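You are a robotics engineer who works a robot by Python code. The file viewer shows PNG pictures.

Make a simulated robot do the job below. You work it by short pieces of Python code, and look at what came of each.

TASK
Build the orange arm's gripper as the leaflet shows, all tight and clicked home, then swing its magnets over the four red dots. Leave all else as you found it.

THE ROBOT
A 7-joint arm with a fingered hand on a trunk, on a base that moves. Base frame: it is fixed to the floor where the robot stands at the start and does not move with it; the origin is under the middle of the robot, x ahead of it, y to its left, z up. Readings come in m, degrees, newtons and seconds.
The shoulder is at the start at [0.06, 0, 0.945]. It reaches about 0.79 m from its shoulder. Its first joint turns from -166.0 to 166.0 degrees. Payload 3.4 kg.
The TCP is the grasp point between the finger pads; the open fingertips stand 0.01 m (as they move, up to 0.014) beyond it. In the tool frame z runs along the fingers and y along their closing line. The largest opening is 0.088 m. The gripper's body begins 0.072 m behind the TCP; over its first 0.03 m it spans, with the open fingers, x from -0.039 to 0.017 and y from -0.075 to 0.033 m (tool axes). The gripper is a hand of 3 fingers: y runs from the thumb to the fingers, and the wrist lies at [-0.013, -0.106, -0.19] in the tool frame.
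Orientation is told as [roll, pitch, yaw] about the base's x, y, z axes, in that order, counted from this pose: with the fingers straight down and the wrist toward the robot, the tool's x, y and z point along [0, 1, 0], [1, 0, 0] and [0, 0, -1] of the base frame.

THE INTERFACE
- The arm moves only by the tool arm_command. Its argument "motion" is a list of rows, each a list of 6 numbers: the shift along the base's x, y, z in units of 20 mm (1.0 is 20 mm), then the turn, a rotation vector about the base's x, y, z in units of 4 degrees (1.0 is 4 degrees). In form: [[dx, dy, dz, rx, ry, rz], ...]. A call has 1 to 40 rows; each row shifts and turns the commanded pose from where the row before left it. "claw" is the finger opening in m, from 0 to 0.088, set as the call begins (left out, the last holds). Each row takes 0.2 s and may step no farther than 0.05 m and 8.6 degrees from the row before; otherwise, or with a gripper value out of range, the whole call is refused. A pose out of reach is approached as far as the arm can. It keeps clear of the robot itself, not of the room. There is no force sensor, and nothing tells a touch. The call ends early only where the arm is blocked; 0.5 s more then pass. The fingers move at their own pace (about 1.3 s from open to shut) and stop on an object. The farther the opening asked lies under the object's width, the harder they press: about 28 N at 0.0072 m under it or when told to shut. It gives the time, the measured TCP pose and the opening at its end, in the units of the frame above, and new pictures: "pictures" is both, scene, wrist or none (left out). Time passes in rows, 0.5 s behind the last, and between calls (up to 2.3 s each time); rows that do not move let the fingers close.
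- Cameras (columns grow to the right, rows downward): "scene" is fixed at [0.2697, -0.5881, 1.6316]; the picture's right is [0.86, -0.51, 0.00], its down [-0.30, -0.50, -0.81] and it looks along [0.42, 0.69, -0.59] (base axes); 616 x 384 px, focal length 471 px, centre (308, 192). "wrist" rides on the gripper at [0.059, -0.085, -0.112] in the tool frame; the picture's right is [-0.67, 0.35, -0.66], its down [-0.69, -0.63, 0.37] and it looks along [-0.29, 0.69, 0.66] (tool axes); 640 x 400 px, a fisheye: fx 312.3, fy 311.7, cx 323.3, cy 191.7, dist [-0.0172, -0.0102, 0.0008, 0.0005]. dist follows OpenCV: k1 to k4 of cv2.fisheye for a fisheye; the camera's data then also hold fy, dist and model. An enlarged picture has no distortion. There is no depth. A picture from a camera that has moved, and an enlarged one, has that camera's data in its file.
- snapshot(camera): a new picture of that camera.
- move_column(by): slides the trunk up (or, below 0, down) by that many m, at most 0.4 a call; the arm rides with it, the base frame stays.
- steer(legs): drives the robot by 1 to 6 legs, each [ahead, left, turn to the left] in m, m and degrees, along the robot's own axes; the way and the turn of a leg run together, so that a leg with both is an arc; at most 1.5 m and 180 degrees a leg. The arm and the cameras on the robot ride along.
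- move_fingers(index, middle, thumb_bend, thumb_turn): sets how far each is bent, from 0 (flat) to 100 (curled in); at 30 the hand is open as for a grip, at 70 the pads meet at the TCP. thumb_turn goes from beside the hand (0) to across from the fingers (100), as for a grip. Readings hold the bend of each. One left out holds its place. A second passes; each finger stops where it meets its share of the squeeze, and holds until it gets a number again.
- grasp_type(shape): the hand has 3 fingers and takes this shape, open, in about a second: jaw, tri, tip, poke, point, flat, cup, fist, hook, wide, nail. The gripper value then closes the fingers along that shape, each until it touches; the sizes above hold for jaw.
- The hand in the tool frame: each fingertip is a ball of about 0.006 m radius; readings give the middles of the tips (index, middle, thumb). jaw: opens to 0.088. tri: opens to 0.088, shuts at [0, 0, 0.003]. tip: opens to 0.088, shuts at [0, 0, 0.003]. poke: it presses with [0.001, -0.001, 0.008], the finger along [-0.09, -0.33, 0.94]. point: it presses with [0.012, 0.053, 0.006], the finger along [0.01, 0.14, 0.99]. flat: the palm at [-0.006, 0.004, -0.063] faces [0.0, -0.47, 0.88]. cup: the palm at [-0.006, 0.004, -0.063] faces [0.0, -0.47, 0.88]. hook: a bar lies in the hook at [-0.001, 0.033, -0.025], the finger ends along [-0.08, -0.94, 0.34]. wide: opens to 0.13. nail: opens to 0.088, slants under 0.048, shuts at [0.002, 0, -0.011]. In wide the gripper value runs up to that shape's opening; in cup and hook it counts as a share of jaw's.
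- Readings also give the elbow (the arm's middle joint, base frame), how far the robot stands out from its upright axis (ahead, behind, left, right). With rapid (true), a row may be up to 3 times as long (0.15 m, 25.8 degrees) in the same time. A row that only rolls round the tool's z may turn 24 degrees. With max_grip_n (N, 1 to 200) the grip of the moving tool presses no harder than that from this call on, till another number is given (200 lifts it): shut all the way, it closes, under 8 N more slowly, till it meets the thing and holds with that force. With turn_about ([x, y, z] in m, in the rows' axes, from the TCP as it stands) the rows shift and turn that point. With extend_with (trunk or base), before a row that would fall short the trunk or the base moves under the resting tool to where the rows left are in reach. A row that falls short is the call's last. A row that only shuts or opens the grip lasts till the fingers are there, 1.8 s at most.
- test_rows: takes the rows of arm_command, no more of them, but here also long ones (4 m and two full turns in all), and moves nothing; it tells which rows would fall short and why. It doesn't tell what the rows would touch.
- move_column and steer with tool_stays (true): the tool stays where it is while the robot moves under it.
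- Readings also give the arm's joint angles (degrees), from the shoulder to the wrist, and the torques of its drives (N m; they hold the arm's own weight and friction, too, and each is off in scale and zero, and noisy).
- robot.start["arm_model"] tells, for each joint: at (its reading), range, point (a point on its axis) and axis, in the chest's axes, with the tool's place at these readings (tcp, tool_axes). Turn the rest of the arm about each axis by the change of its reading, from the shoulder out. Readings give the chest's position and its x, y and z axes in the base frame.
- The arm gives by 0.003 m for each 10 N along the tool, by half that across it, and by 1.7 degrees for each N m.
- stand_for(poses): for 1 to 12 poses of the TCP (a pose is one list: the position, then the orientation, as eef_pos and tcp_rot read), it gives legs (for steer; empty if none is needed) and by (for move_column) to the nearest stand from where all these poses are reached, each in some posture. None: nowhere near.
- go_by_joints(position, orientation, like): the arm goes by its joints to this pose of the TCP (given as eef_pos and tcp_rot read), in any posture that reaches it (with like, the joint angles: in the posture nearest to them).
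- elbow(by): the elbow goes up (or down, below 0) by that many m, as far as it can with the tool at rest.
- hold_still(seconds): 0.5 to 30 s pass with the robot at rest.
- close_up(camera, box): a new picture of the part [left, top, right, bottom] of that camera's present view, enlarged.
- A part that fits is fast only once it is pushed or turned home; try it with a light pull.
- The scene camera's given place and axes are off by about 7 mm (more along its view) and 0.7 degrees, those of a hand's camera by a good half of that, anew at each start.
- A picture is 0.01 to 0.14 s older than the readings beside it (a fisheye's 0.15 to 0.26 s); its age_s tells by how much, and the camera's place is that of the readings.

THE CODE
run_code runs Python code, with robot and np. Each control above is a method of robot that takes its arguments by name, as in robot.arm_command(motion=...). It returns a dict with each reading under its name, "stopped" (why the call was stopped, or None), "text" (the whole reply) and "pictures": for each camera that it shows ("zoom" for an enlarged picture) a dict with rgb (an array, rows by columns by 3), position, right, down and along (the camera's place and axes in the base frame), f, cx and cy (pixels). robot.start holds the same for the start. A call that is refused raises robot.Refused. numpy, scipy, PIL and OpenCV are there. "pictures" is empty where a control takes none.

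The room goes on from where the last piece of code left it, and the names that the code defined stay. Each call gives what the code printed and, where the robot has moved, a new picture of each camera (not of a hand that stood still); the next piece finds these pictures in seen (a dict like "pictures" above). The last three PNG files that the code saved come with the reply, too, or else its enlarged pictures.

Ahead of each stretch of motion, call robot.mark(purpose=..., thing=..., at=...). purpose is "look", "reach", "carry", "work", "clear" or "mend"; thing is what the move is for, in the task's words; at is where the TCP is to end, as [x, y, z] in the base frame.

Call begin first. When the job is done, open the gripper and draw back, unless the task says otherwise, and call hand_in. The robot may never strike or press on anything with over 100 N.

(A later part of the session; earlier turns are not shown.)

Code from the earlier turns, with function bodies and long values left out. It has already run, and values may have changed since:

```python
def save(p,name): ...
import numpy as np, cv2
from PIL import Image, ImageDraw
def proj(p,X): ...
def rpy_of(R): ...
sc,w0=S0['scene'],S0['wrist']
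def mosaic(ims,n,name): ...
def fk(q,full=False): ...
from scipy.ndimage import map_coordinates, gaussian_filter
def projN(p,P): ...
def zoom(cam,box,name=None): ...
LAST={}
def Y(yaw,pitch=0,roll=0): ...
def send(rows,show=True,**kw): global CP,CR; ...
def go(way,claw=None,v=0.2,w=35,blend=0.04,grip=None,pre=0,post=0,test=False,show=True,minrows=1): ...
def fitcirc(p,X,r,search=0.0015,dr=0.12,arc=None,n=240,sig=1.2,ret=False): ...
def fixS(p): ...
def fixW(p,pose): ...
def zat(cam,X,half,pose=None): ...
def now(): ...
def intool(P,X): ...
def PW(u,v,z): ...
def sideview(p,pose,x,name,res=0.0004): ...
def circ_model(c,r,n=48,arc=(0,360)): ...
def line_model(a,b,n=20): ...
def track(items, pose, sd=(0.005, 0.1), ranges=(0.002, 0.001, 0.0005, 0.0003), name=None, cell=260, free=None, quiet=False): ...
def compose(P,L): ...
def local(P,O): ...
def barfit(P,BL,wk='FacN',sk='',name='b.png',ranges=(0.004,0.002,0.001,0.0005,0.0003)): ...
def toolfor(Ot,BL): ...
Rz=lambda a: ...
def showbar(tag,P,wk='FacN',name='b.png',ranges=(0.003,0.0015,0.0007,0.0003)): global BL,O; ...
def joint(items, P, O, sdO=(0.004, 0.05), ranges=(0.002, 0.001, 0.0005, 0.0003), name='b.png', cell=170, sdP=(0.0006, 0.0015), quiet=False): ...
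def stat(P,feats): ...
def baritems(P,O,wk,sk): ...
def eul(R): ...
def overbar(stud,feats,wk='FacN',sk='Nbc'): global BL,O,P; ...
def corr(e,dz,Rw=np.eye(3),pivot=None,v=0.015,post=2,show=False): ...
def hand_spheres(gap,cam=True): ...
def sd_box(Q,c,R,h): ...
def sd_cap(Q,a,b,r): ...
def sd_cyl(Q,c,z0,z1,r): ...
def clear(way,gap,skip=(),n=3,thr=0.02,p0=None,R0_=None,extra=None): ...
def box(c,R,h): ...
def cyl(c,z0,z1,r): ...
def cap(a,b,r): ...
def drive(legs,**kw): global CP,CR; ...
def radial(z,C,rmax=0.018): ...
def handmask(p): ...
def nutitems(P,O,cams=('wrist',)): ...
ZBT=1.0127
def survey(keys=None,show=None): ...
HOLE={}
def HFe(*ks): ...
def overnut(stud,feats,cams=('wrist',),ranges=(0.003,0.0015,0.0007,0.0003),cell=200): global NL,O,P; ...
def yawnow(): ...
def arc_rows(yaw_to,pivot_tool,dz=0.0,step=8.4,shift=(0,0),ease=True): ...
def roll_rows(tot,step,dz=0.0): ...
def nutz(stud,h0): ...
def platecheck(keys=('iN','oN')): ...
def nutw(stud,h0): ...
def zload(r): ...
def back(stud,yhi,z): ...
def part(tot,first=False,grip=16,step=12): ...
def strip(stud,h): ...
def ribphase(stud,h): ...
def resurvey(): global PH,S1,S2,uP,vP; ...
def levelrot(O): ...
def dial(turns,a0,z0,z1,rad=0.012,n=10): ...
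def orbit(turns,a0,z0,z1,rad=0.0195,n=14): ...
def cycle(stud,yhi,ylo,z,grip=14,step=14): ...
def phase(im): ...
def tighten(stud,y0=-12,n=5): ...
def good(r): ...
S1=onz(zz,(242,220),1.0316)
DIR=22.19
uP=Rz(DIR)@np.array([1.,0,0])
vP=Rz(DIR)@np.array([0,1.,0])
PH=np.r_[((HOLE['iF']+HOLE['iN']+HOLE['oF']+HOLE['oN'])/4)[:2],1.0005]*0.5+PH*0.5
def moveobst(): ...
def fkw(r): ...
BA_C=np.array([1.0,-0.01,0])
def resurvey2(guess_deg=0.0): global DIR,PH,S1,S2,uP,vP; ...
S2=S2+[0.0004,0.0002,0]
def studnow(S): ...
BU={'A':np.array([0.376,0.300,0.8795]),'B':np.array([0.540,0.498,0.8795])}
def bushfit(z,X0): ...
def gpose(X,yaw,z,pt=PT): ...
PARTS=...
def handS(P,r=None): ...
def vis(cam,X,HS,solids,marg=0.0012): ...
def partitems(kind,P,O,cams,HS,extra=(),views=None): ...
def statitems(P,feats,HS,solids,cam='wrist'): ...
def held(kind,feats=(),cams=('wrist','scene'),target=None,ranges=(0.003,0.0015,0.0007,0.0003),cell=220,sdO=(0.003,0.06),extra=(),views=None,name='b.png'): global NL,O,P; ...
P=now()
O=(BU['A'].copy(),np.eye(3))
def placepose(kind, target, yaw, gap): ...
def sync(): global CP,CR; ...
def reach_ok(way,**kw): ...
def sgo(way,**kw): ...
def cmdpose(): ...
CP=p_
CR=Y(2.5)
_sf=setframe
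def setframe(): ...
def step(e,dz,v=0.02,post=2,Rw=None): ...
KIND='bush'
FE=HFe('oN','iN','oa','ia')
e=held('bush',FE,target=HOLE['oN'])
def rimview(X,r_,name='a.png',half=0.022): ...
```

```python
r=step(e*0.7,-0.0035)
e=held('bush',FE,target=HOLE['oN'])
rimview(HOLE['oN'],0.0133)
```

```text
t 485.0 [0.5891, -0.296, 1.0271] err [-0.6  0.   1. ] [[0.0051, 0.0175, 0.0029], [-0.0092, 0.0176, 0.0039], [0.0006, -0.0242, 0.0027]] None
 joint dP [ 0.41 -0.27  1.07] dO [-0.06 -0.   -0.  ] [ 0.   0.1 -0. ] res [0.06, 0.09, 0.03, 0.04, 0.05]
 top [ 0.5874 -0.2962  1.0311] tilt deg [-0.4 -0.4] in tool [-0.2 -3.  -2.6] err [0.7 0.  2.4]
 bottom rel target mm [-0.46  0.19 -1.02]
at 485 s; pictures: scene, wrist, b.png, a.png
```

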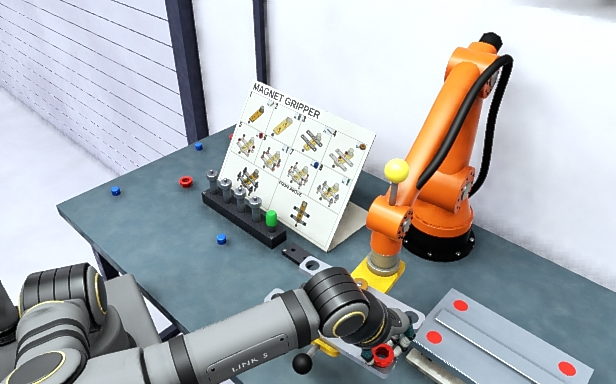

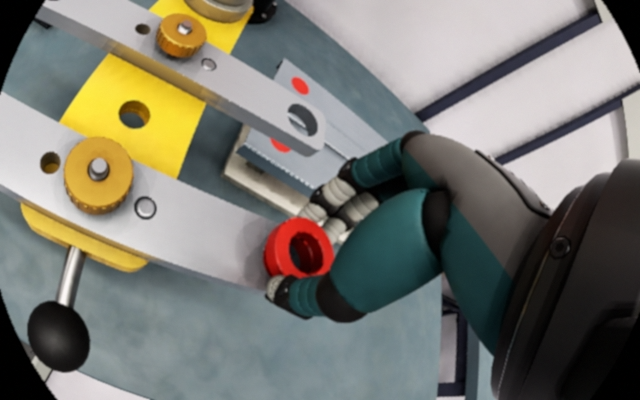

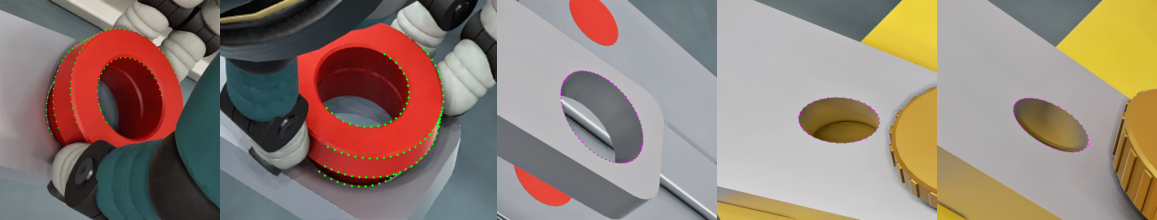

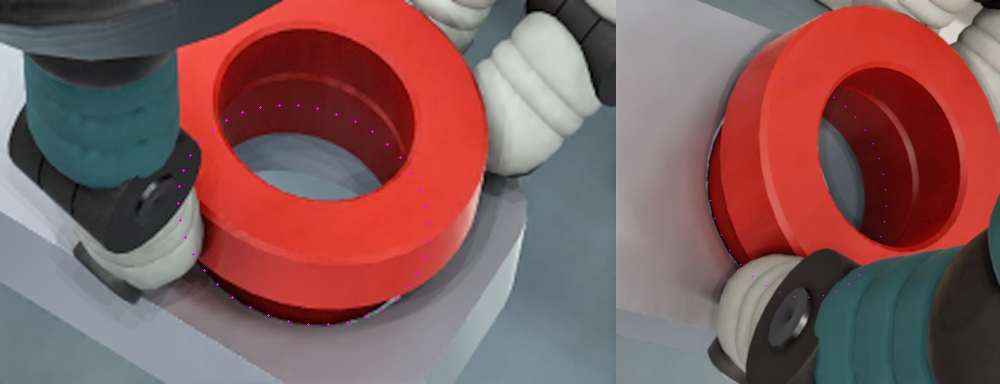

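```python
r=step(e*0.8,-0.004)
e=held('bush',FE,target=HOLE['oN'])
rimview(HOLE['oN'],0.0133)
```

```text
t 486.0 [0.5905, -0.2958, 1.023] err [0.5 0.4 0.9] [[0.0058, 0.0164, 0.003], [-0.0095, 0.0172, 0.0033], [0.0015, -0.0223, 0.0015]] None
 joint dP [0.39 1.   1.07] dO [ 0.02 -0.02  0.05] [-0.1  0.1  0. ] res [0.06, 0.07, 0.03, 0.03, 0.04]
 top [ 0.5887 -0.2965  1.0266] tilt deg [-0.1 -0.4] in tool [-1.  -2.3 -2.1] err [1.  0.7 2.3]
 bottom rel target mm [ 0.73 -0.05 -5.49]
at 486 s; pictures: scene, wrist, b.png, a.png
```

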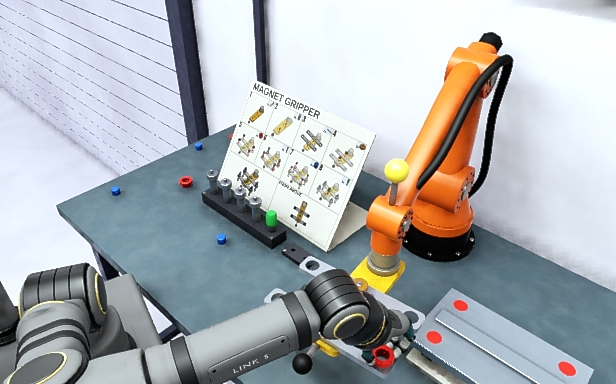

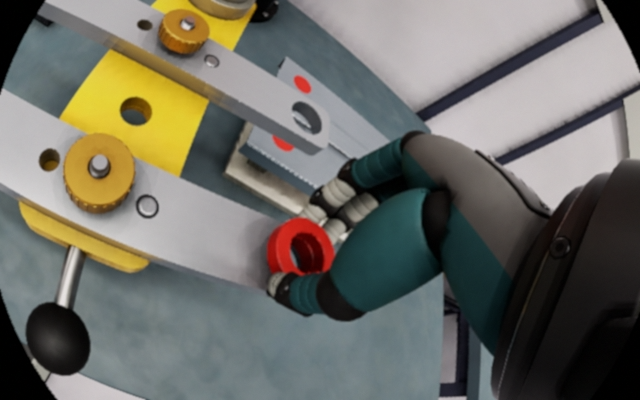

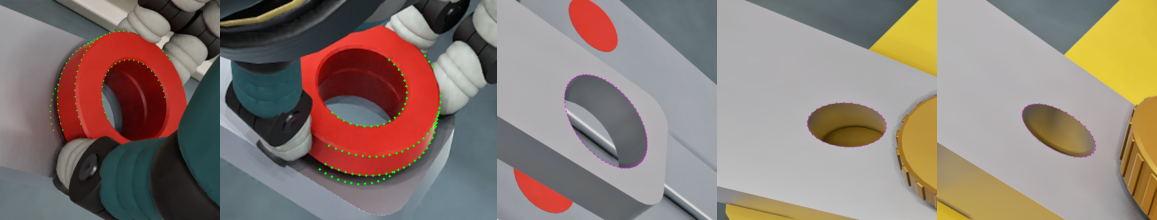

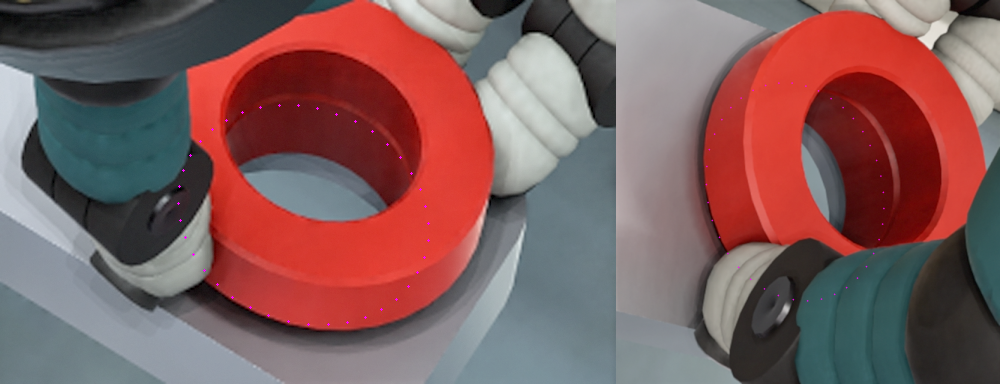

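```python
def bushz(key,z0=1.022,name='a.png',cams=('scene','wrist')):
    global P
    X=np.r_[HOLE[key][:2],z0]; P=now(); HS=handS(P); O_=(X,np.eye(3))
    PARTS['bushtop']=dict(cyl=[(0.018,-0.0077,0)],circ=[(0.018,0),(0.0103,0)],bot=0.0194,mid=-0.003,half=0.026)
    it=partitems('bushtop',P,O_,cams,HS)+statitems(P,[f for f in FE if np.linalg.norm(f[0]-HOLE[key])>0.01],HS,[(O_,PARTS['bushtop']['cyl'],-0.001)])
    P,O_=joint(it,P,O_,ranges=(0.003,0.0015,0.0007,0.0003),sdO=(0.003,0.02),cell=220,name=name,quiet=True)
    print(' bushing',key,'top over bar mm %.2f'%((O_[0][2]-ZBT)*1000),'xy off',((O_[0]-HOLE[key])[:2]*1000).round(2),'tilt',np.degrees(O_[1][:2,2]).round(1)); return O_
robot.mark(purpose='work',thing='red bushing',at=np.r_[HOLE['oN'][:2],1.03].round(4).tolist())
r=send([[0]*6]*2,claw=0.046,show=False)
c,R=gpose(HOLE['oN'],0,1.041,np.array([-0.0015,0.0003,0]))
r=go([(c,R)],v=0.06,post=1)
Ob=bushz('oN',1.023)
```

```text
t=488.7 pos [0.5877, -0.2952, 1.0406] rot [-0.2, 0.1, -0.1] gap 0.045 stop None 
  q [-76.8, -67.3, -81.2, 93.3, -62.3, 60.3, -7.7] tips [[0.005, 0.0284, 0.0024], [-0.0088, 0.0291, 0.0028], [0.0001, -0.0299, 0.0032]] base [0.1435, 0.0027, 0.1] chest [0.1434, 0.0004, 1.0762]
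  cmd [ 0.5866 -0.2945  1.041 ] [ 0.  0. -0.] meas-cmd mm [ 1.1 -0.7 -0.4]
 bushing oN top over bar mm 8.51 xy off [ 0.61 -0.66] tilt [0.2 0. ]
at 489 s; pictures: scene, wrist, a.png
```

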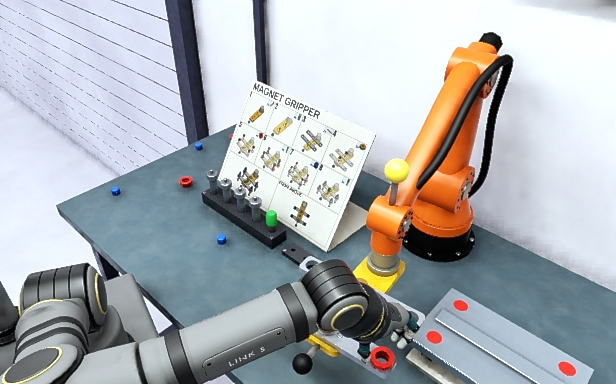

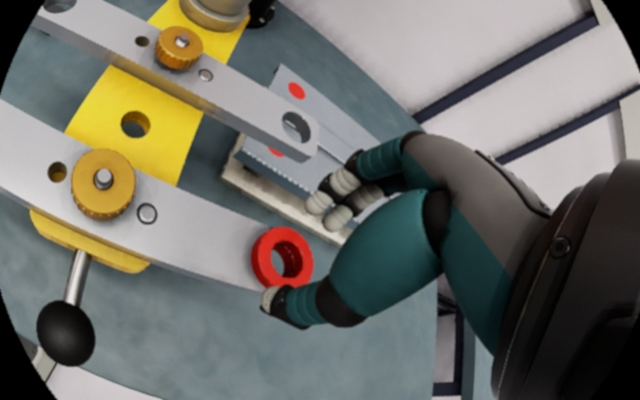

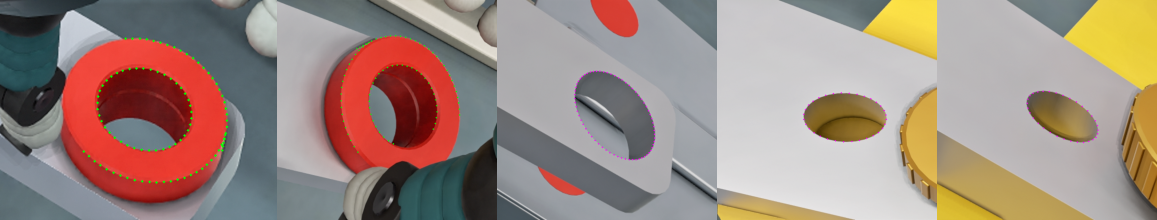

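```python
z0=fixS(zat('scene',HOLE['oN']+[0,0,0.004],0.026))
r=send([[0]*6]*3,claw=0.014,max_grip_n=20,show=False)
r=go([np.r_[CP[:2],1.031],np.r_[CP[:2],1.0235]],v=0.025,blend=0.002,post=2)
z1=fixS(zat('scene',HOLE['oN']+[0,0,0.004],0.026))
Image.fromarray(np.hstack([z0['rgb'],z1['rgb']])).save('b.png')
Ob=bushz('oN',1.021)
```

```text
t=492.4 pos [0.587, -0.294, 1.0303] rot [-0.3, -0.2, 0.0] gap 0.014 stop None 
  q [-76.3, -67.9, -82.4, 94.8, -63.1, 58.4, -7.3] tips [[0.0047, 0.0125, 0.0032], [-0.009, 0.012, 0.0027], [-0.0005, -0.0137, 0.0027]] base [0.1435, 0.0027, 0.1] chest [0.1419, 0.0001, 1.076]
  cmd [ 0.5866 -0.2945  1.0235] [ 0.  0. -0.] meas-cmd mm [0.4 0.5 6.8]
 bushing oN top over bar mm 8.33 xy off [ 0.45 -0.58] tilt [0.1 0.3]
at 493 s; pictures: scene, wrist, b.png, a.png
```

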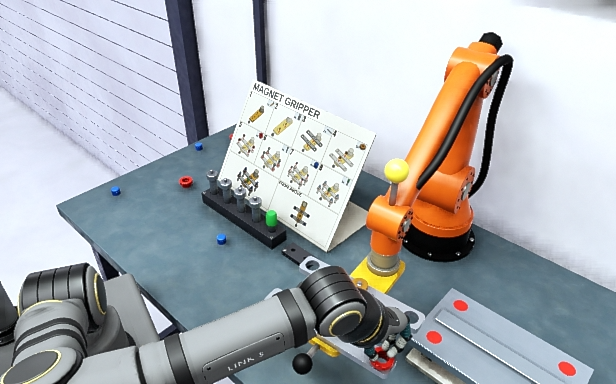

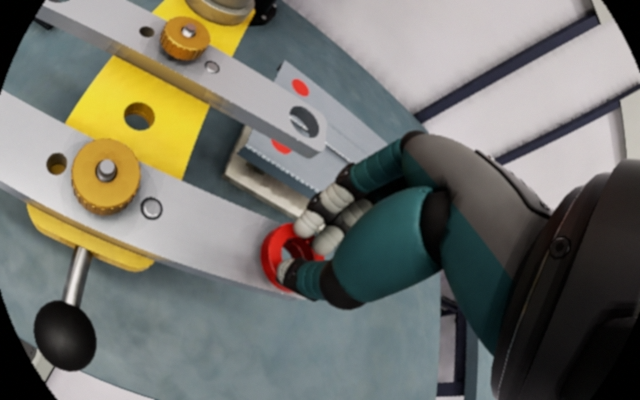

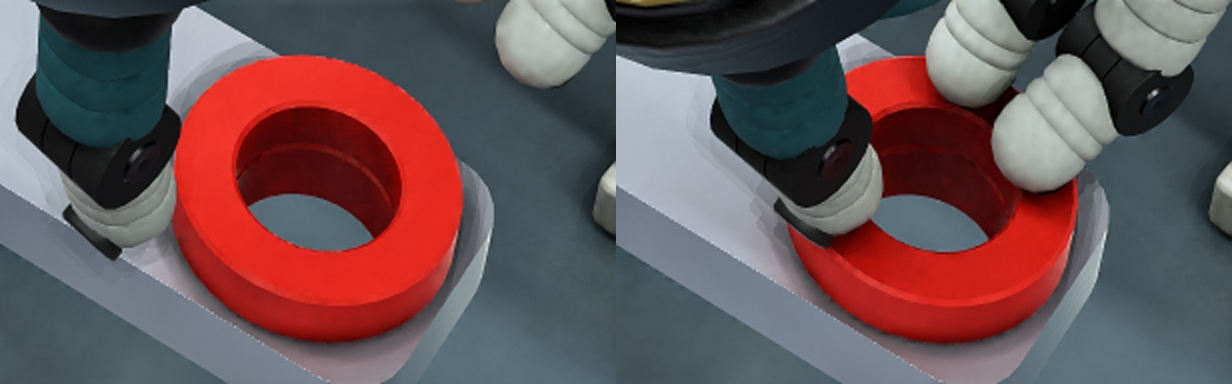

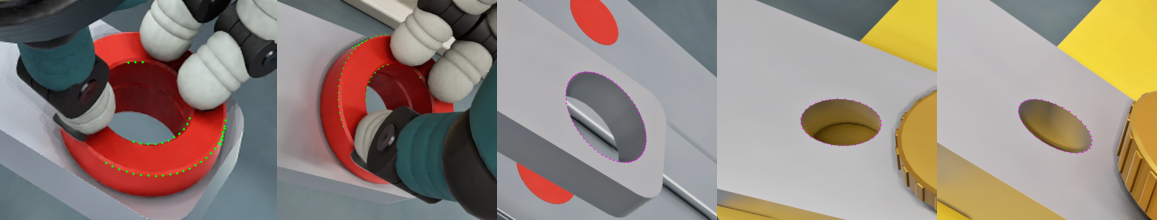

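```python
r=go([np.r_[CP[:2],1.036]],v=0.04,show=False)
c,R=gpose(HOLE['oN']+[0.0004,-0.0005,0],20,1.0225)
r=go([(np.r_[c[:2],1.036],R)],claw=0.050,v=0.04,w=30,post=1,show=False)
r=go([(c,R)],v=0.04,post=2)
P=now(); print(P[0],(intool(P,Ob[0])*1000).round(1))
z=zat('scene',HOLE['oN'],0.04); save(z,'a.png')
```

```text
t=499.4 pos [0.59, -0.2939, 1.0228] rot [-0.2, 0.2, 20.0] gap 0.0497 stop None 
  q [-81.2, -67.9, -86.9, 84.6, -47.3, 64.1, -36.7] tips [[0.0051, 0.0322, 0.0031], [-0.0096, 0.0302, 0.0027], [0.0004, -0.0319, 0.0033]] base [0.1435, 0.0027, 0.1] chest [0.1432, -0.0005, 1.0747]
  cmd [ 0.5886 -0.2947  1.0225] [ 0.  0. 20.] meas-cmd mm [1.4 0.8 0.3]
[ 0.59   -0.2941  1.0234] [-2.1 -2.4  2.4]
at 499 s; pictures: scene, wrist, a.png
```

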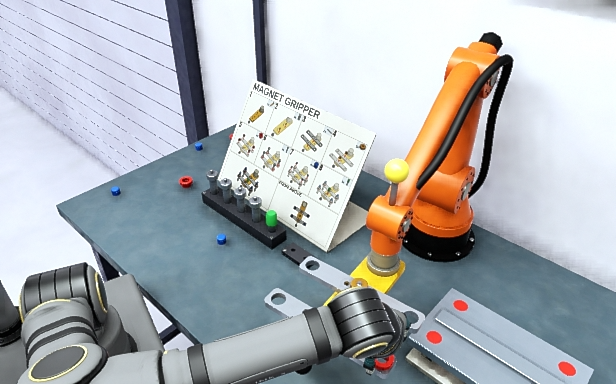

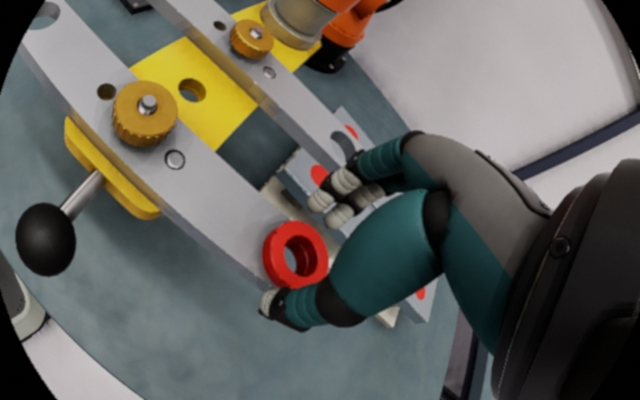

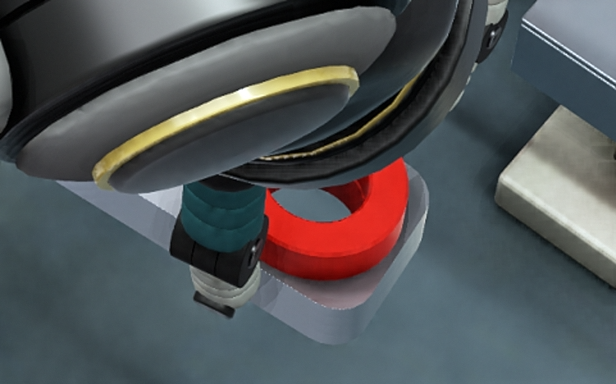

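```python
r=go([CP+[-0.0003,-0.0004,-0.0022]],v=0.02,show=False)
r=send([[0]*6]*3,claw=0.0,max_grip_n=5)
FE=HFe('oF','iN','oa','ia')
Ob=bushz('oN',1.021,cams=('wrist',),name='b.png')
z0=fixS(zat('scene',HOLE['oN']+[0,0,0.004],0.026))
r=go([CP+[0,0,0.003]],v=0.012,post=2)
Ob2=bushz('oN',1.022,cams=('wrist',),name='b.png')
z1=fixS(zat('scene',HOLE['oN']+[0,0,0.004],0.026))
Image.fromarray(np.hstack([z0['rgb'],z1['rgb']])).save('a.png')
```

```text
t=502.0 pos [0.5895, -0.2962, 1.0229] rot [-0.2, -0.2, 19.9] gap 0.0186 stop None 
  q [-81.2, -68.1, -87.1, 84.4, -47.3, 63.9, -36.9] tips [[0.006, 0.0163, 0.0039], [-0.0097, 0.0157, 0.0025], [-0.0011, -0.0203, 0.0027]] base [0.1435, 0.0027, 0.1] chest [0.1432, -0.0009, 1.0747]
  cmd [ 0.5883 -0.2951  1.0203] [ 0.  0. 20.] meas-cmd mm [ 1.2 -1.1  2.6]
 bushing oN top over bar mm 7.77 xy off [1.03 0.72] tilt [0.3 0.8]
t=503.3 pos [0.5892, -0.2943, 1.024] rot [-0.2, -0.1, 19.9] gap 0.0164 stop None 
  q [-81.3, -67.9, -86.9, 84.4, -47.2, 64.1, -36.8] tips [[0.005, 0.0169, 0.0047], [-0.0097, 0.0157, 0.0025], [-0.0015, -0.0186, 0.0026]] base [0.1435, 0.0027, 0.1] chest [0.1432, -0.0007, 1.0747]
  cmd [ 0.5883 -0.2951  1.0233] [ 0.  0. 20.] meas-cmd mm [0.9 0.8 0.7]
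 bushing oN top over bar mm 10.07 xy off [ 0.49 -2.94] tilt [0.1 0.1]
at 503 s; pictures: scene, wrist, b.png, a.png
```

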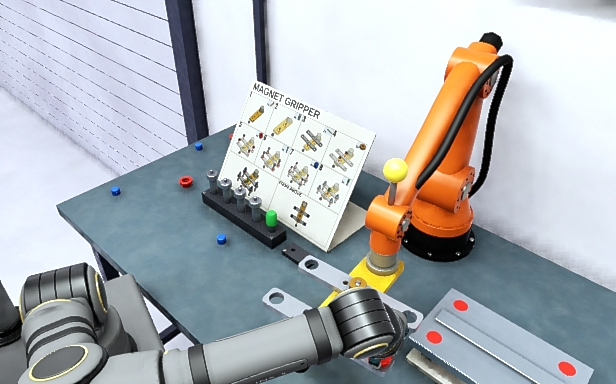

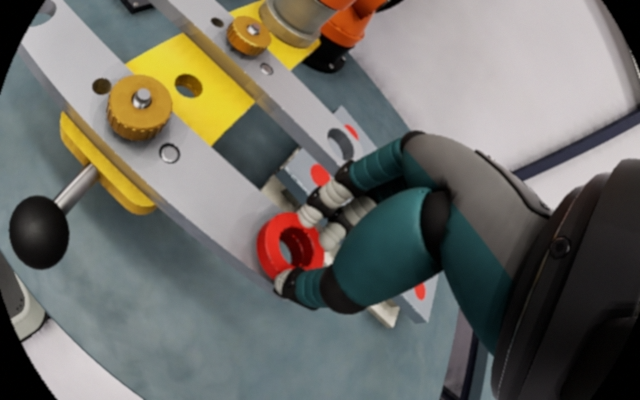

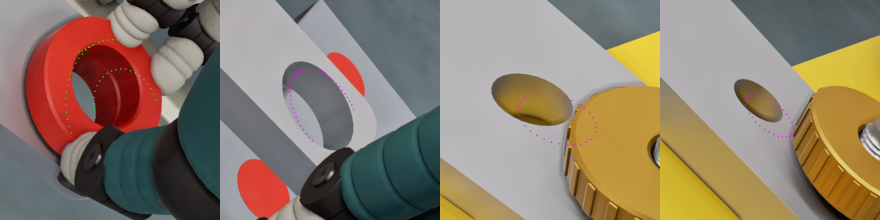

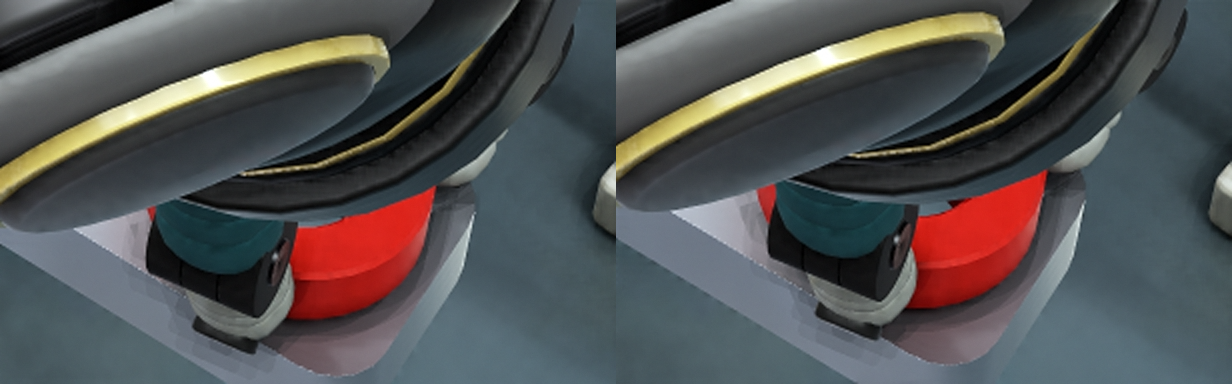

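```python
robot.mark(purpose='clear',thing='red bushing',at=[0.585,-0.29,1.045])
r=send([[0,0,0.15,0,0,0],[0,0,0.2,0,0,0]],claw=0.05,show=False)
r=go([(np.r_[CP[:2]+[-0.002,0.004],1.045],Y(-10))],v=0.06,w=40,post=2)
s=robot.snapshot(camera='scene')['pictures']['scene']
z=zoom('scene',[250,230,450,384],'a.png')
```

```text
t=506.1 pos [0.5855, -0.2918, 1.0465] rot [-0.2, 0.3, -10.1] gap 0.051 stop None 
  q [-73.5, -50.0, -90.2, 97.6, -50.0, 48.4, -0.8] tips [[0.0051, 0.0308, 0.0038], [-0.0108, 0.0311, 0.0031], [0.0002, -0.0322, 0.003]] base [0.1435, 0.0027, 0.1] chest [0.1432, -0.0005, 1.0747]
  cmd [ 0.5863 -0.2911  1.045 ] [  0.   0. -10.] meas-cmd mm [-0.8 -0.7  1.5]
at 506 s; pictures: scene, wrist, a.png
```

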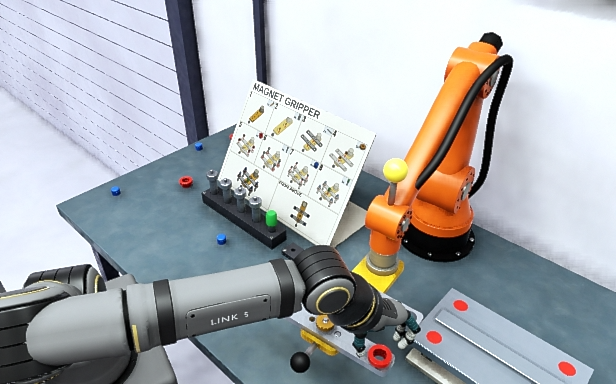

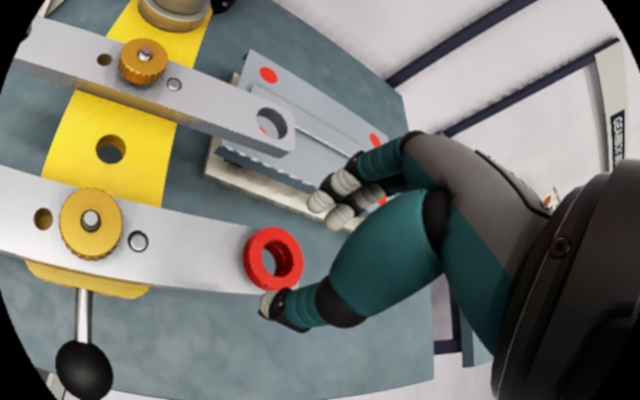

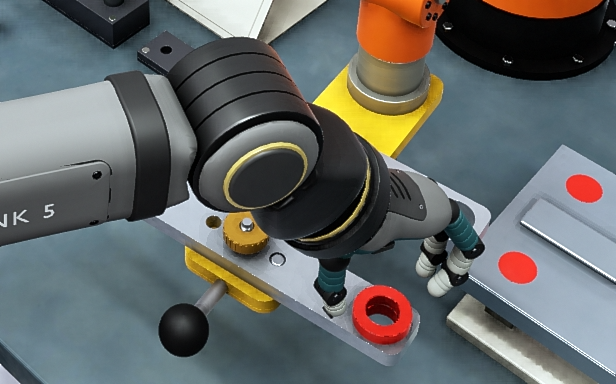

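```python
src='''
HL={'iF':(.05,.1),'iN':(.05,-.1),'oF':(-.05,.1),'oN':(-.05,-.1),'ia':(.05,.025),'ib':(.05,-.025),'oa':(-.05,.025),'ob':(-.05,-.025)}
STATE=globals().get('STATE',{'iF':0,'iN':0,'oF':0,'oN':1,'PH':0})   # 0 empty, 1 bushing, 2 magnet, 3 cap
def armS():
    p,R,pts=fk(np.array(LAST['joint angles']),True); A=np.array(LAST['chest axes']).T; W=np.array(LAST['chest position'])+pts@A.T
    S=[]
    for a,b,r_ in ((W[1],W[3],0.065),(W[3],W[5],0.052)):
        for s in np.linspace(0,1,10): S.append(np.r_[a*(1-s)+b*s,r_])
    return np.array(S)
def asmfeats():
    F=[]
    for k,(u,v) in HL.items():
        if k[1] in 'ab': F.append((np.array([u,v,ZBT]),0.00535,k))
        elif STATE[k]==0: F.append((np.array([u,v,ZBT]),0.0133,k))
    if STATE['PH']==0: F.append((np.array([0,0,1.0005]),0.00937,'PH'))
    for u in (-.05,.05): F.append((np.array([u,0,1.0316]),0.00294,'stud'))
    return F
def asmsolids():
    S=[((PW(u,0,1.0275),np.eye(3)),[(0.0153,-0.009,0),(0.0035,0,0.004)],0.0) for u in (-.05,.05)]
    S.append(((PW(.14,0,1.0),np.eye(3)),[(0.033,0,0.16)],0.0))
    for k in ('iF','iN','oF','oN'):
        if STATE[k]>0: S.append(((PW(*HL[k],ZBT),np.eye(3)),[(0.018,0,0.008)]+([(0.0135,0.008,0.024),(0.004,0.024,0.035)] if STATE[k]>1 else [])+([(0.011,0.024,0.045)] if STATE[k]>2 else []),0.0))
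    if STATE['PH']: S.append(((PH,np.eye(3)),[(0.012,0,0.035)],0.0))
    return S
def setasm(c,d):
    global PH,S1,S2,uP,vP,DIR
    DIR=d; uP=Rz(DIR)@np.array([1.,0,0]); vP=Rz(DIR)@np.array([0,1.,0]); PH=np.r_[c[:2],1.0005]; S1=PW(-.05,0,1.0316); S2=PW(.05,0,1.0316)
    for k,(u,v) in HL.items(): HOLE[k]=PW(u,v,ZBT)
    moveobst()
def asmitems(P,extra=(),cams=('scene','wrist'),pad=0.006):
    HS=np.vstack([handS(P),armS()]); it=[]; sol=asmsolids()+list(extra); Rr=Rz(DIR); c=np.r_[PH[:2],0]
    for cam in cams:
        base=fixW(w0,P) if cam=='wrist' else fixS(sc)
        for Xl,r_,k in asmfeats():
            X=c+Rr@Xl; uv=proj(base,X)
            if cam=='wrist' and (not(18<uv[0]<622 and 15<uv[1]<385) or np.hypot(uv[0]-323,uv[1]-192)>315): continue
            if cam=='scene' and not(8<uv[0]<608 and 8<uv[1]<376): continue
            Q,T=circ_model(Xl,r_,max(28,int(r_*4500))); ok=vis(base['position'],c+Q@Rr.T,HS if cam=='scene' else handS(P),sol,0.003)
            if ok.sum()<10: continue
            z=fixW(zat('wrist',X,r_*1.5+pad,P),P) if cam=='wrist' else fixS(zat('scene',X,r_+pad+0.003))
            it.append((z,(Q[ok],T[ok]),True,cam=='wrist'))
    return it
def asm(search=0.0,extra=(),cams=('scene','wrist'),name='c.png',sdP=(0.0006,0.0015)):
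    global P
    P=now(); c0,d0=PH.copy(),DIR
    it=asmitems(P,extra,cams,pad=0.006+search)
    if search>0:
        G=[]
        for p,(Q,T),_,_ in it:
            mpp=np.linalg.norm(np.r_[PH[:2],0]+Rz(DIR)@Q[0]-p['position'])/p['f']; s_=max(1.5,0.0004/mpp)
            g=gaussian_filter(np.sqrt(p['rgb'].astype('f4')),(s_,s_,0)); gy,gx=np.gradient(g,axis=(0,1)); G.append(np.sqrt(np.sqrt((gx**2+gy**2).sum(2))*s_).astype('f4'))
        fl=PW(.14,0,0); best_=[]
        for a in np.arange(-search,search+1e-9,0.0006)/0.44:
            for b in np.arange(-search,search+1e-9,0.0006)/0.16:
                Ra=Rz(np.degrees(a)); f2=BA_C+Ra@(fl-BA_C); Rb=Rz(DIR+np.degrees(a+b)); c=f2-Rb@[.14,0,0]; sc_=0
                for (p,(Q,T),_,_),g in zip(it,G):
                    uv=projN(p,c+Q@Rb.T).astype('f4'); sc_+=cv2.remap(g,uv[None,:,0],uv[None,:,1],cv2.INTER_LINEAR).sum()
                best_.append((sc_,c[0],c[1],DIR+np.degrees(a+b)))
        b=max(best_); setasm(np.array(b[1:3]),b[3]); it=asmitems(P,extra,cams)
    P,A=joint(it,P,(np.r_[PH[:2],0],Rz(DIR)),sdO=(np.array([.003,.003,.00005]),np.array([1e-5,1e-5,0.02])),ranges=(0.0015,0.0008,0.0005,0.0003),name=name,cell=110,quiet=True,sdP=sdP)
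    setasm(A[0],np.degrees(np.arctan2(A[1][1,0],A[1][0,0])))
    print(' asm PH',PH[:2].round(4),'DIR %.2f'%DIR,'moved mm',((PH-c0)[:2]*1000).round(2),'deg %.2f'%(DIR-d0),'n',sum(not i[3] for i in it),sum(i[3] for i in it))
'''
open('lib10.py','w').write(src); exec(src)
asm(0.008)
FE=HFe('iN','oa','ia','ob','ib')
Ob=bushz('oN',1.021,name='b.png')
zs=fixS(zat('scene',HOLE['oN']+[0,0,0.003],0.022)); zw=fixW(zat('wrist',HOLE['oN']+[0,0,0.003],0.024,P),P); o=[]
for z in (zs,zw):
    im=(255*(z['rgb']/255.)**0.7).astype('u1').copy()
    for uv in projN(z,circ_model(np.r_[Ob[0][:2],ZBT],0.018,40)[0]): cv2.circle(im,(int(round(uv[0])),int(round(uv[1]))),1,(0,255,255),-1)
    o.append(cv2.resize(im,(int(im.shape[1]*600/im.shape[0]),600),interpolation=cv2.INTER_CUBIC))
Image.fromarray(np.hstack(o)).save('a.png')
```

```text
asm PH [ 0.5938 -0.1826] DIR 22.08 moved mm [-1.42  2.4 ] deg -0.85 n 0 8
 bushing oN top over bar mm 8.91 xy off [2.55 1.71] tilt [ 0.4 -0.2]
at 506 s; pictures: c.png, b.png, a.png
```

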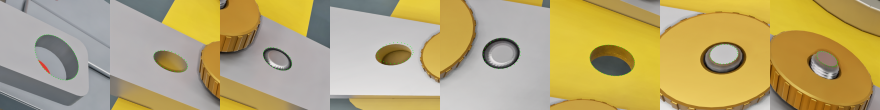

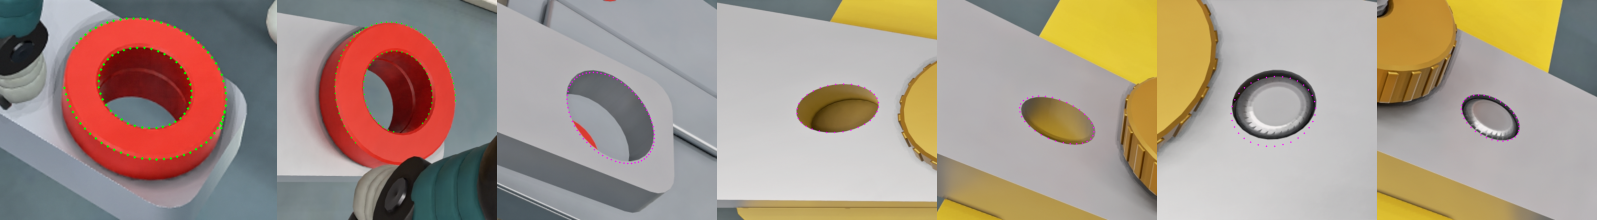

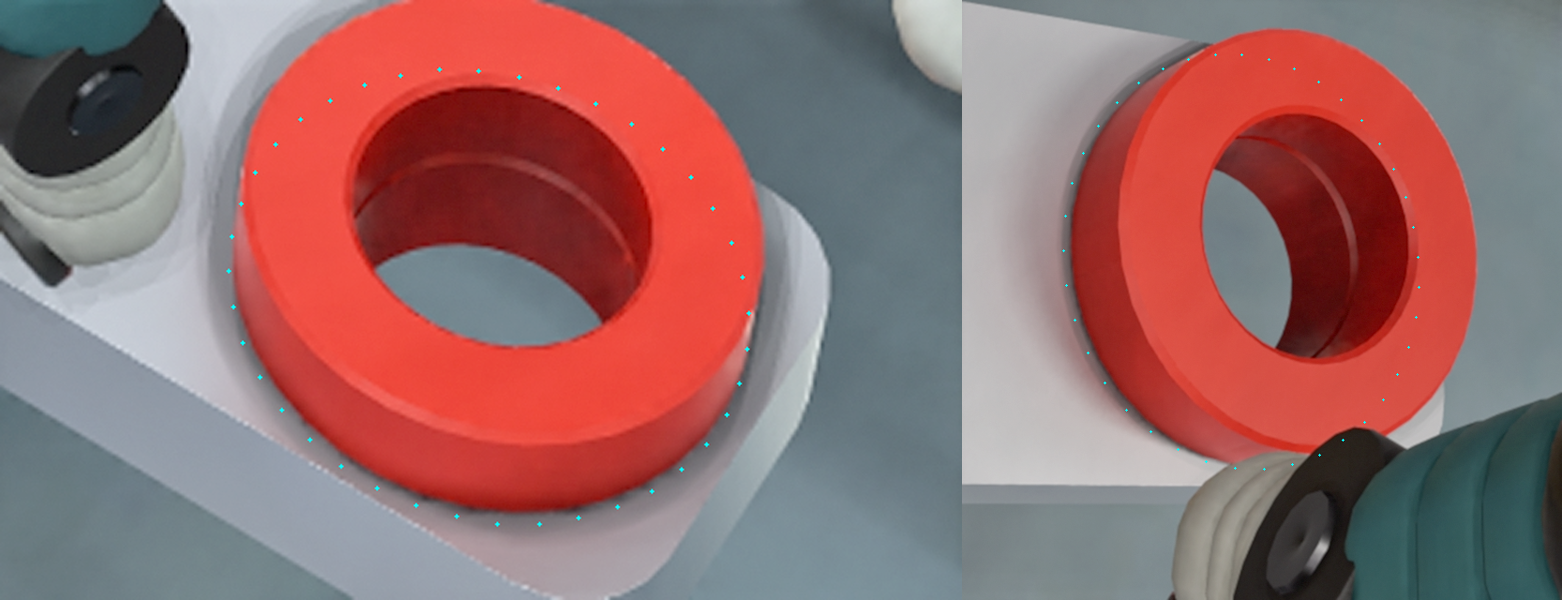

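```python
ims=[]; M={}
for k,X,r_ in (('oa',HOLE['oa'],0.00535),('ob',HOLE['ob'],0.00535),('S1',S1,0.00294)):
    z=fixS(zat('scene',X,0.016)); C,rr,im=fitcirc(z,X,r_,0.004,dr=0.02); M[k]=C; ims.append(im); print(k,C,((C-X)*1000).round(2),round(rr*1000,2))
P=now(); print(P[0],LAST['eef_pos'],rpy_of(P[1]))
for k,X,r_ in (('oa',HOLE['oa'],0.00535),('ob',HOLE['ob'],0.00535),('S1',S1,0.00294),('ia',HOLE['ia'],0.00535),('ib',HOLE['ib'],0.00535),('S2',S2,0.00294),('iN',HOLE['iN'],0.0133),('PH',PH,0.00937)):
    z=fixW(zat('wrist',X,r_*1.5+0.008,P),P); C,rr,im=fitcirc(z,X,r_,0.004,dr=0.02); M['w'+k]=C; ims.append(im); print('w',k,C,((C-X)*1000).round(2),round(rr*1000,2))
X=np.r_[Ob[0][:2],ZBT+0.008]
for cam,z in (('s',fixS(zat('scene',X,0.026))),('w',fixW(zat('wrist',X,0.026,P),P))):
    C,rr,im=fitcirc(z,X,0.0103,0.004,dr=0.05); ims.append(im); print('bush',cam,C,((C-HOLE['oN'])*1000).round(2),round(rr*1000,2))
mosaic([cv2.resize(i,(160,160)) for i in ims],7,'a.png')
```

```text
oa [ 0.5378 -0.1777  1.0127] [-0.33  0.47  0.  ] 5.35
ob [ 0.5577 -0.2236  1.0127] [0.79 0.94 0.  ] 5.38
S1 [ 0.5483 -0.2008  1.0316] [0.81 0.57 0.  ] 2.97
[ 0.5858 -0.2925  1.0464] [0.5855, -0.2918, 1.0465] [ -0.2629   0.367  -10.0589]
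w oa [ 0.5371 -0.1783  1.0127] [-0.97 -0.11  0.  ] 5.36
w ob [ 0.5568 -0.2243  1.0127] [-0.06  0.25  0.  ] 5.36
w S1 [ 0.5475 -0.2015  1.0316] [ 0.01 -0.18  0.  ] 2.98
w ia [ 0.6302 -0.1409  1.0127] [-0.54 -0.27  0.  ] 5.34
w ib [ 0.6491 -0.1871  1.0127] [-0.4  -0.19  0.  ] 5.36
w S2 [ 0.64   -0.1637  1.0316] [-0.15  0.11  0.  ] 2.96
w iN [ 0.6776 -0.2565  1.0127] [-0.15 -0.05  0.  ] 13.33
w PH [ 0.5937 -0.1826  1.0005] [-0.08 -0.04  0.  ] 9.37
bush s [ 0.5881 -0.2919  1.0207] [3.05 2.16 8.  ] 10.38
bush w [ 0.587  -0.2931  1.0207] [1.94 0.88 8.  ] 10.39
at 506 s; pictures: a.png
```

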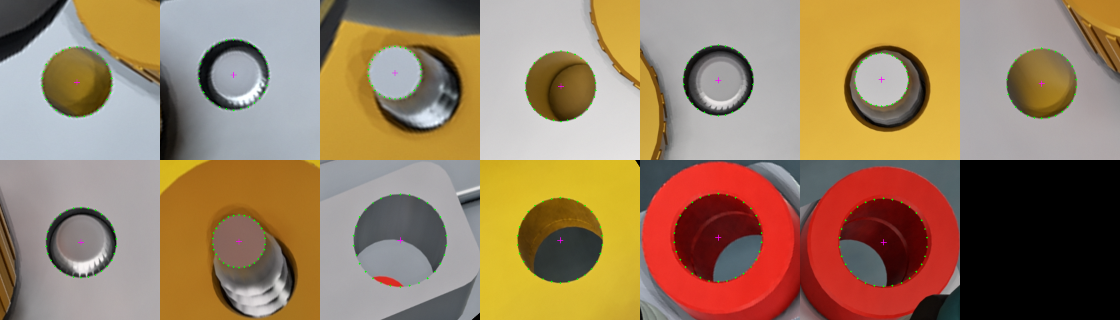

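```python
XB=np.array([0.5878,-0.2922,ZBT])
robot.mark(purpose='work',thing='red bushing',at=[0.59,-0.293,1.0225])
c,R=gpose(XB,-10,1.0228,np.array([-0.0015,-0.0008,0]))
r=go([(np.r_[c[:2],1.034],R),(c,R)],v=0.04,post=2)
P=now(); print(P[0],(intool(P,XB)*1000).round(1))
def bore(X,cam='scene',s=0.003):
    X=np.array(X,float); z=fixS(zat('scene',X,0.026)) if cam=='scene' else fixW(zat('wrist',X,0.026,P),P)
    return fitcirc(z,X,0.0103,s,dr=0.03)[0],z
print(bore(XB+[0,0,.0083])[0],bore(XB+[0,0,.0083],'wrist')[0])
```

```text
t=507.6 pos [0.588, -0.2905, 1.0243] rot [-0.2, 0.3, -10.0] gap 0.051 stop None 
  q [-74.6, -50.7, -93.0, 99.4, -51.7, 45.1, 0.2] tips [[0.0051, 0.0308, 0.0038], [-0.0108, 0.0311, 0.0031], [0.0002, -0.0322, 0.003]] base [0.1435, 0.0027, 0.1] chest [0.1432, -0.0005, 1.0747]
  cmd [ 0.5877 -0.2906  1.0228] [  0.   0. -10.] meas-cmd mm [0.3 0.1 1.5]
[ 0.5886 -0.2907  1.0242] [-1.5 -0.4 11.5]
[ 0.588 -0.292  1.021] [ 0.5873 -0.2917  1.021 ]
at 508 s; pictures: scene, wrist, 1399_zoom.png, 1400_zoom.png
```

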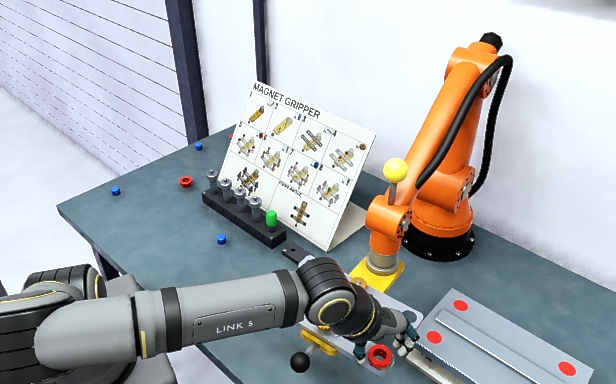

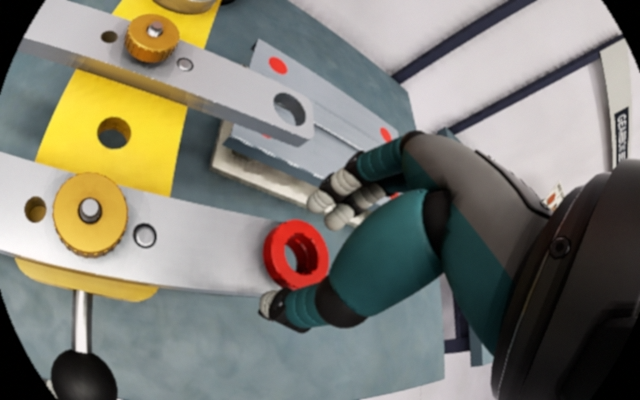

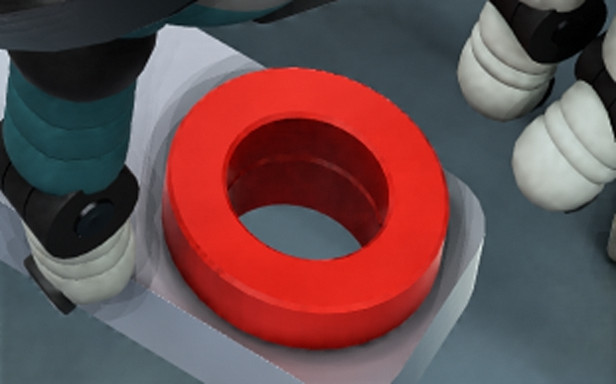

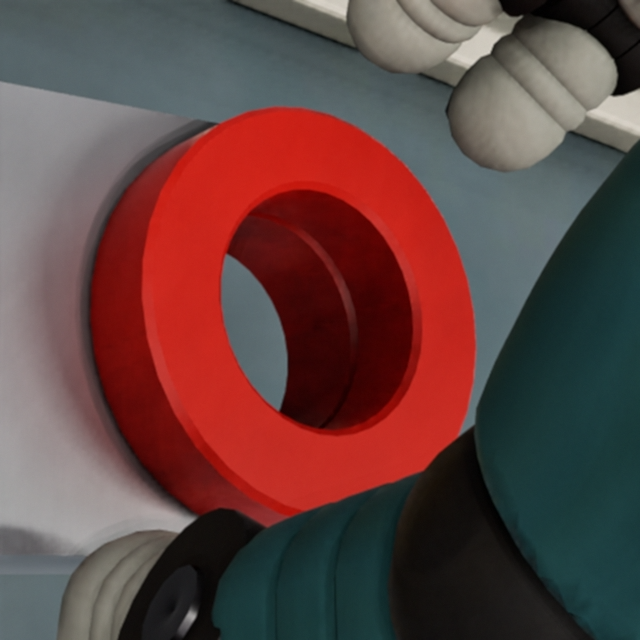

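```python
r=go([CP+[0,0,-0.0017]],v=0.02,show=False); print(r['eef_pos'])
r=send([[0]*6]*3,claw=0.0320,max_grip_n=6)
P=now(); C0,z0=bore(XB+[0,0,.0083]); W0,zw0=bore(XB+[0,0,.0083],'wrist'); print(C0,W0,P[0])
r=go([CP+[0,0,0.003]],v=0.012,post=2)
P=now(); C1,z1=bore(XB+[0,0,.0083]); W1,zw1=bore(XB+[0,0,.0083],'wrist'); print(C1,W1,P[0])
Image.fromarray(np.hstack([z0['rgb'],z1['rgb']])).save('a.png')
Image.fromarray(np.hstack([zw0['rgb'],zw1['rgb']])).save('b.png')
```

```text
[0.5884, -0.2912, 1.0211]
t=510.0 pos [0.5882, -0.2908, 1.0216] rot [-0.2, 0.4, -10.1] gap 0.0311 stop None 
  q [-74.5, -50.7, -93.1, 99.7, -51.8, 44.9, 0.2] tips [[0.0055, 0.0211, 0.0032], [-0.0089, 0.0219, 0.0028], [-0.0004, -0.0217, 0.0018]] base [0.1435, 0.0027, 0.1] chest [0.1431, -0.0002, 1.0747]
  cmd [ 0.5877 -0.2906  1.0211] [  0.   0. -10.] meas-cmd mm [ 0.5 -0.2  0.5]
[ 0.5875 -0.2929  1.021 ] [ 0.5866 -0.2932  1.021 ] [ 0.5879 -0.2913  1.0223]
t=511.1 pos [0.5878, -0.2887, 1.0251] rot [-0.2, 0.2, -10.0] gap 0.0311 stop None 
  q [-74.5, -50.5, -92.8, 99.5, -51.5, 45.2, 0.2] tips [[0.0043, 0.021, 0.0042], [-0.0089, 0.0219, 0.0028], [-0.0003, -0.0216, 0.0034]] base [0.1435, 0.0027, 0.1] chest [0.1431, -0.0004, 1.0747]
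  cmd [ 0.5877 -0.2906  1.0241] [  0.   0. -10.] meas-cmd mm [0.1 1.9 1. ]
[ 0.5879 -0.2929  1.021 ] [ 0.588  -0.2929  1.021 ] [ 0.5886 -0.2899  1.0252]
at 511 s; pictures: scene, wrist, a.png, b.png
```

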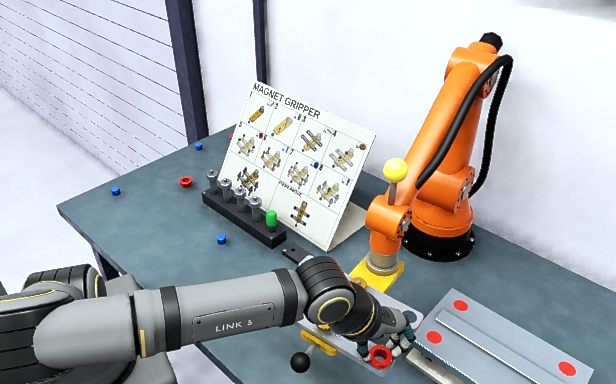

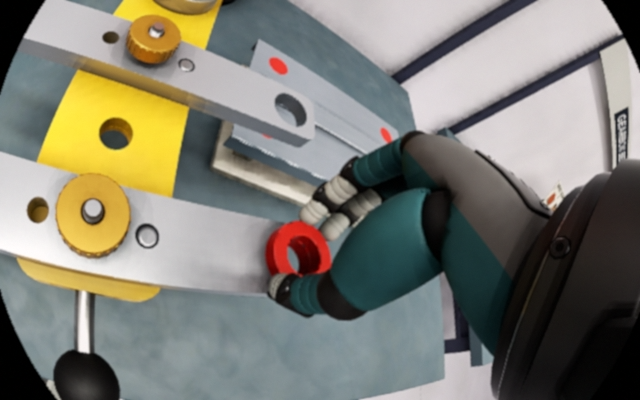

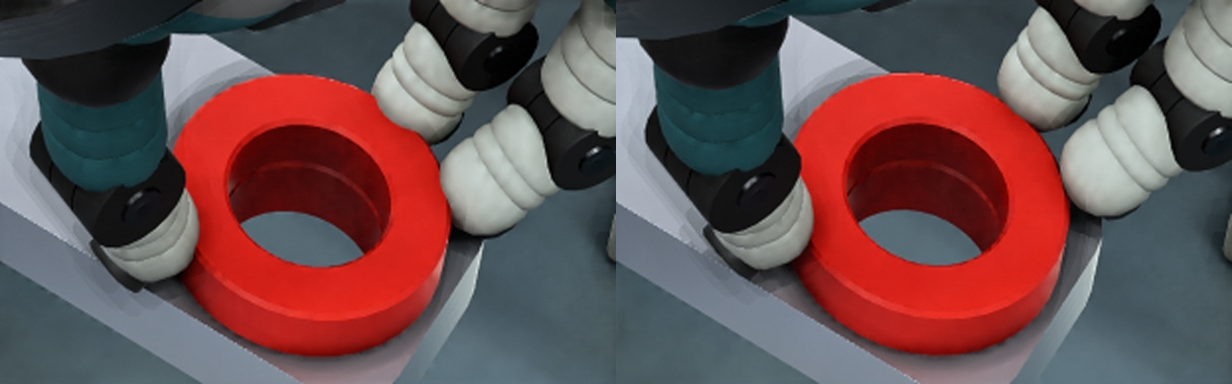

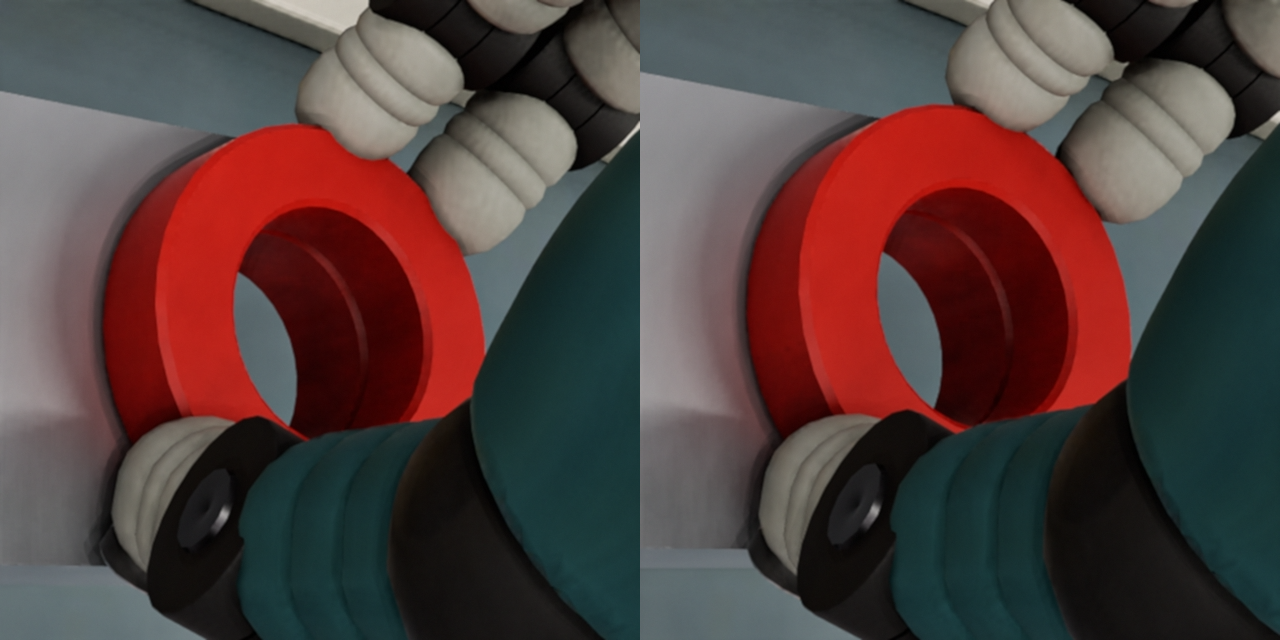

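```python
BU['B']=np.array([0.540,0.498,0.8797])
robot.mark(purpose='clear',thing='red bushing',at=[0.585,-0.28,1.07])
r=send([[0,0,0.1,0,0,0]],claw=0.054,show=False)
c,R=gpose(BU['B'],58,0.8795)
robot.mark(purpose='reach',thing='red bushing',at=c.round(4).tolist())
way=[(np.r_[CP[:2],1.075],CR),(np.array([0.56,-0.03,1.09]),Y(5)),(np.array([0.50,0.28,1.07]),Y(38)),(c+[-0.012,-0.02,0.13],R)]
clear(way,0.054)
r=sgo(way,v=0.25,w=40,blend=0.05,post=2)
P=now()
```

```text
clearance: [('barOut', 9, 'thumb', 0.0)]
t=517.0 pos [0.5283, 0.4808, 1.0098] rot [-0.2, 0.2, 57.9] gap 0.0548 stop None 
  q [-75.2, 36.4, -31.3, 77.1, 33.8, 36.7, -24.3] tips [[0.0052, 0.033, 0.0036], [-0.0093, 0.0329, 0.0027], [0.0002, -0.0342, 0.0033]] base [0.1435, 0.0027, 0.1] chest [0.143, 0.0015, 1.0747]
  cmd [0.5268 0.4805 1.0095] [ 0.  0. 58.] meas-cmd mm [1.5 0.3 0.3]
at 517 s; pictures: scene, wrist
```

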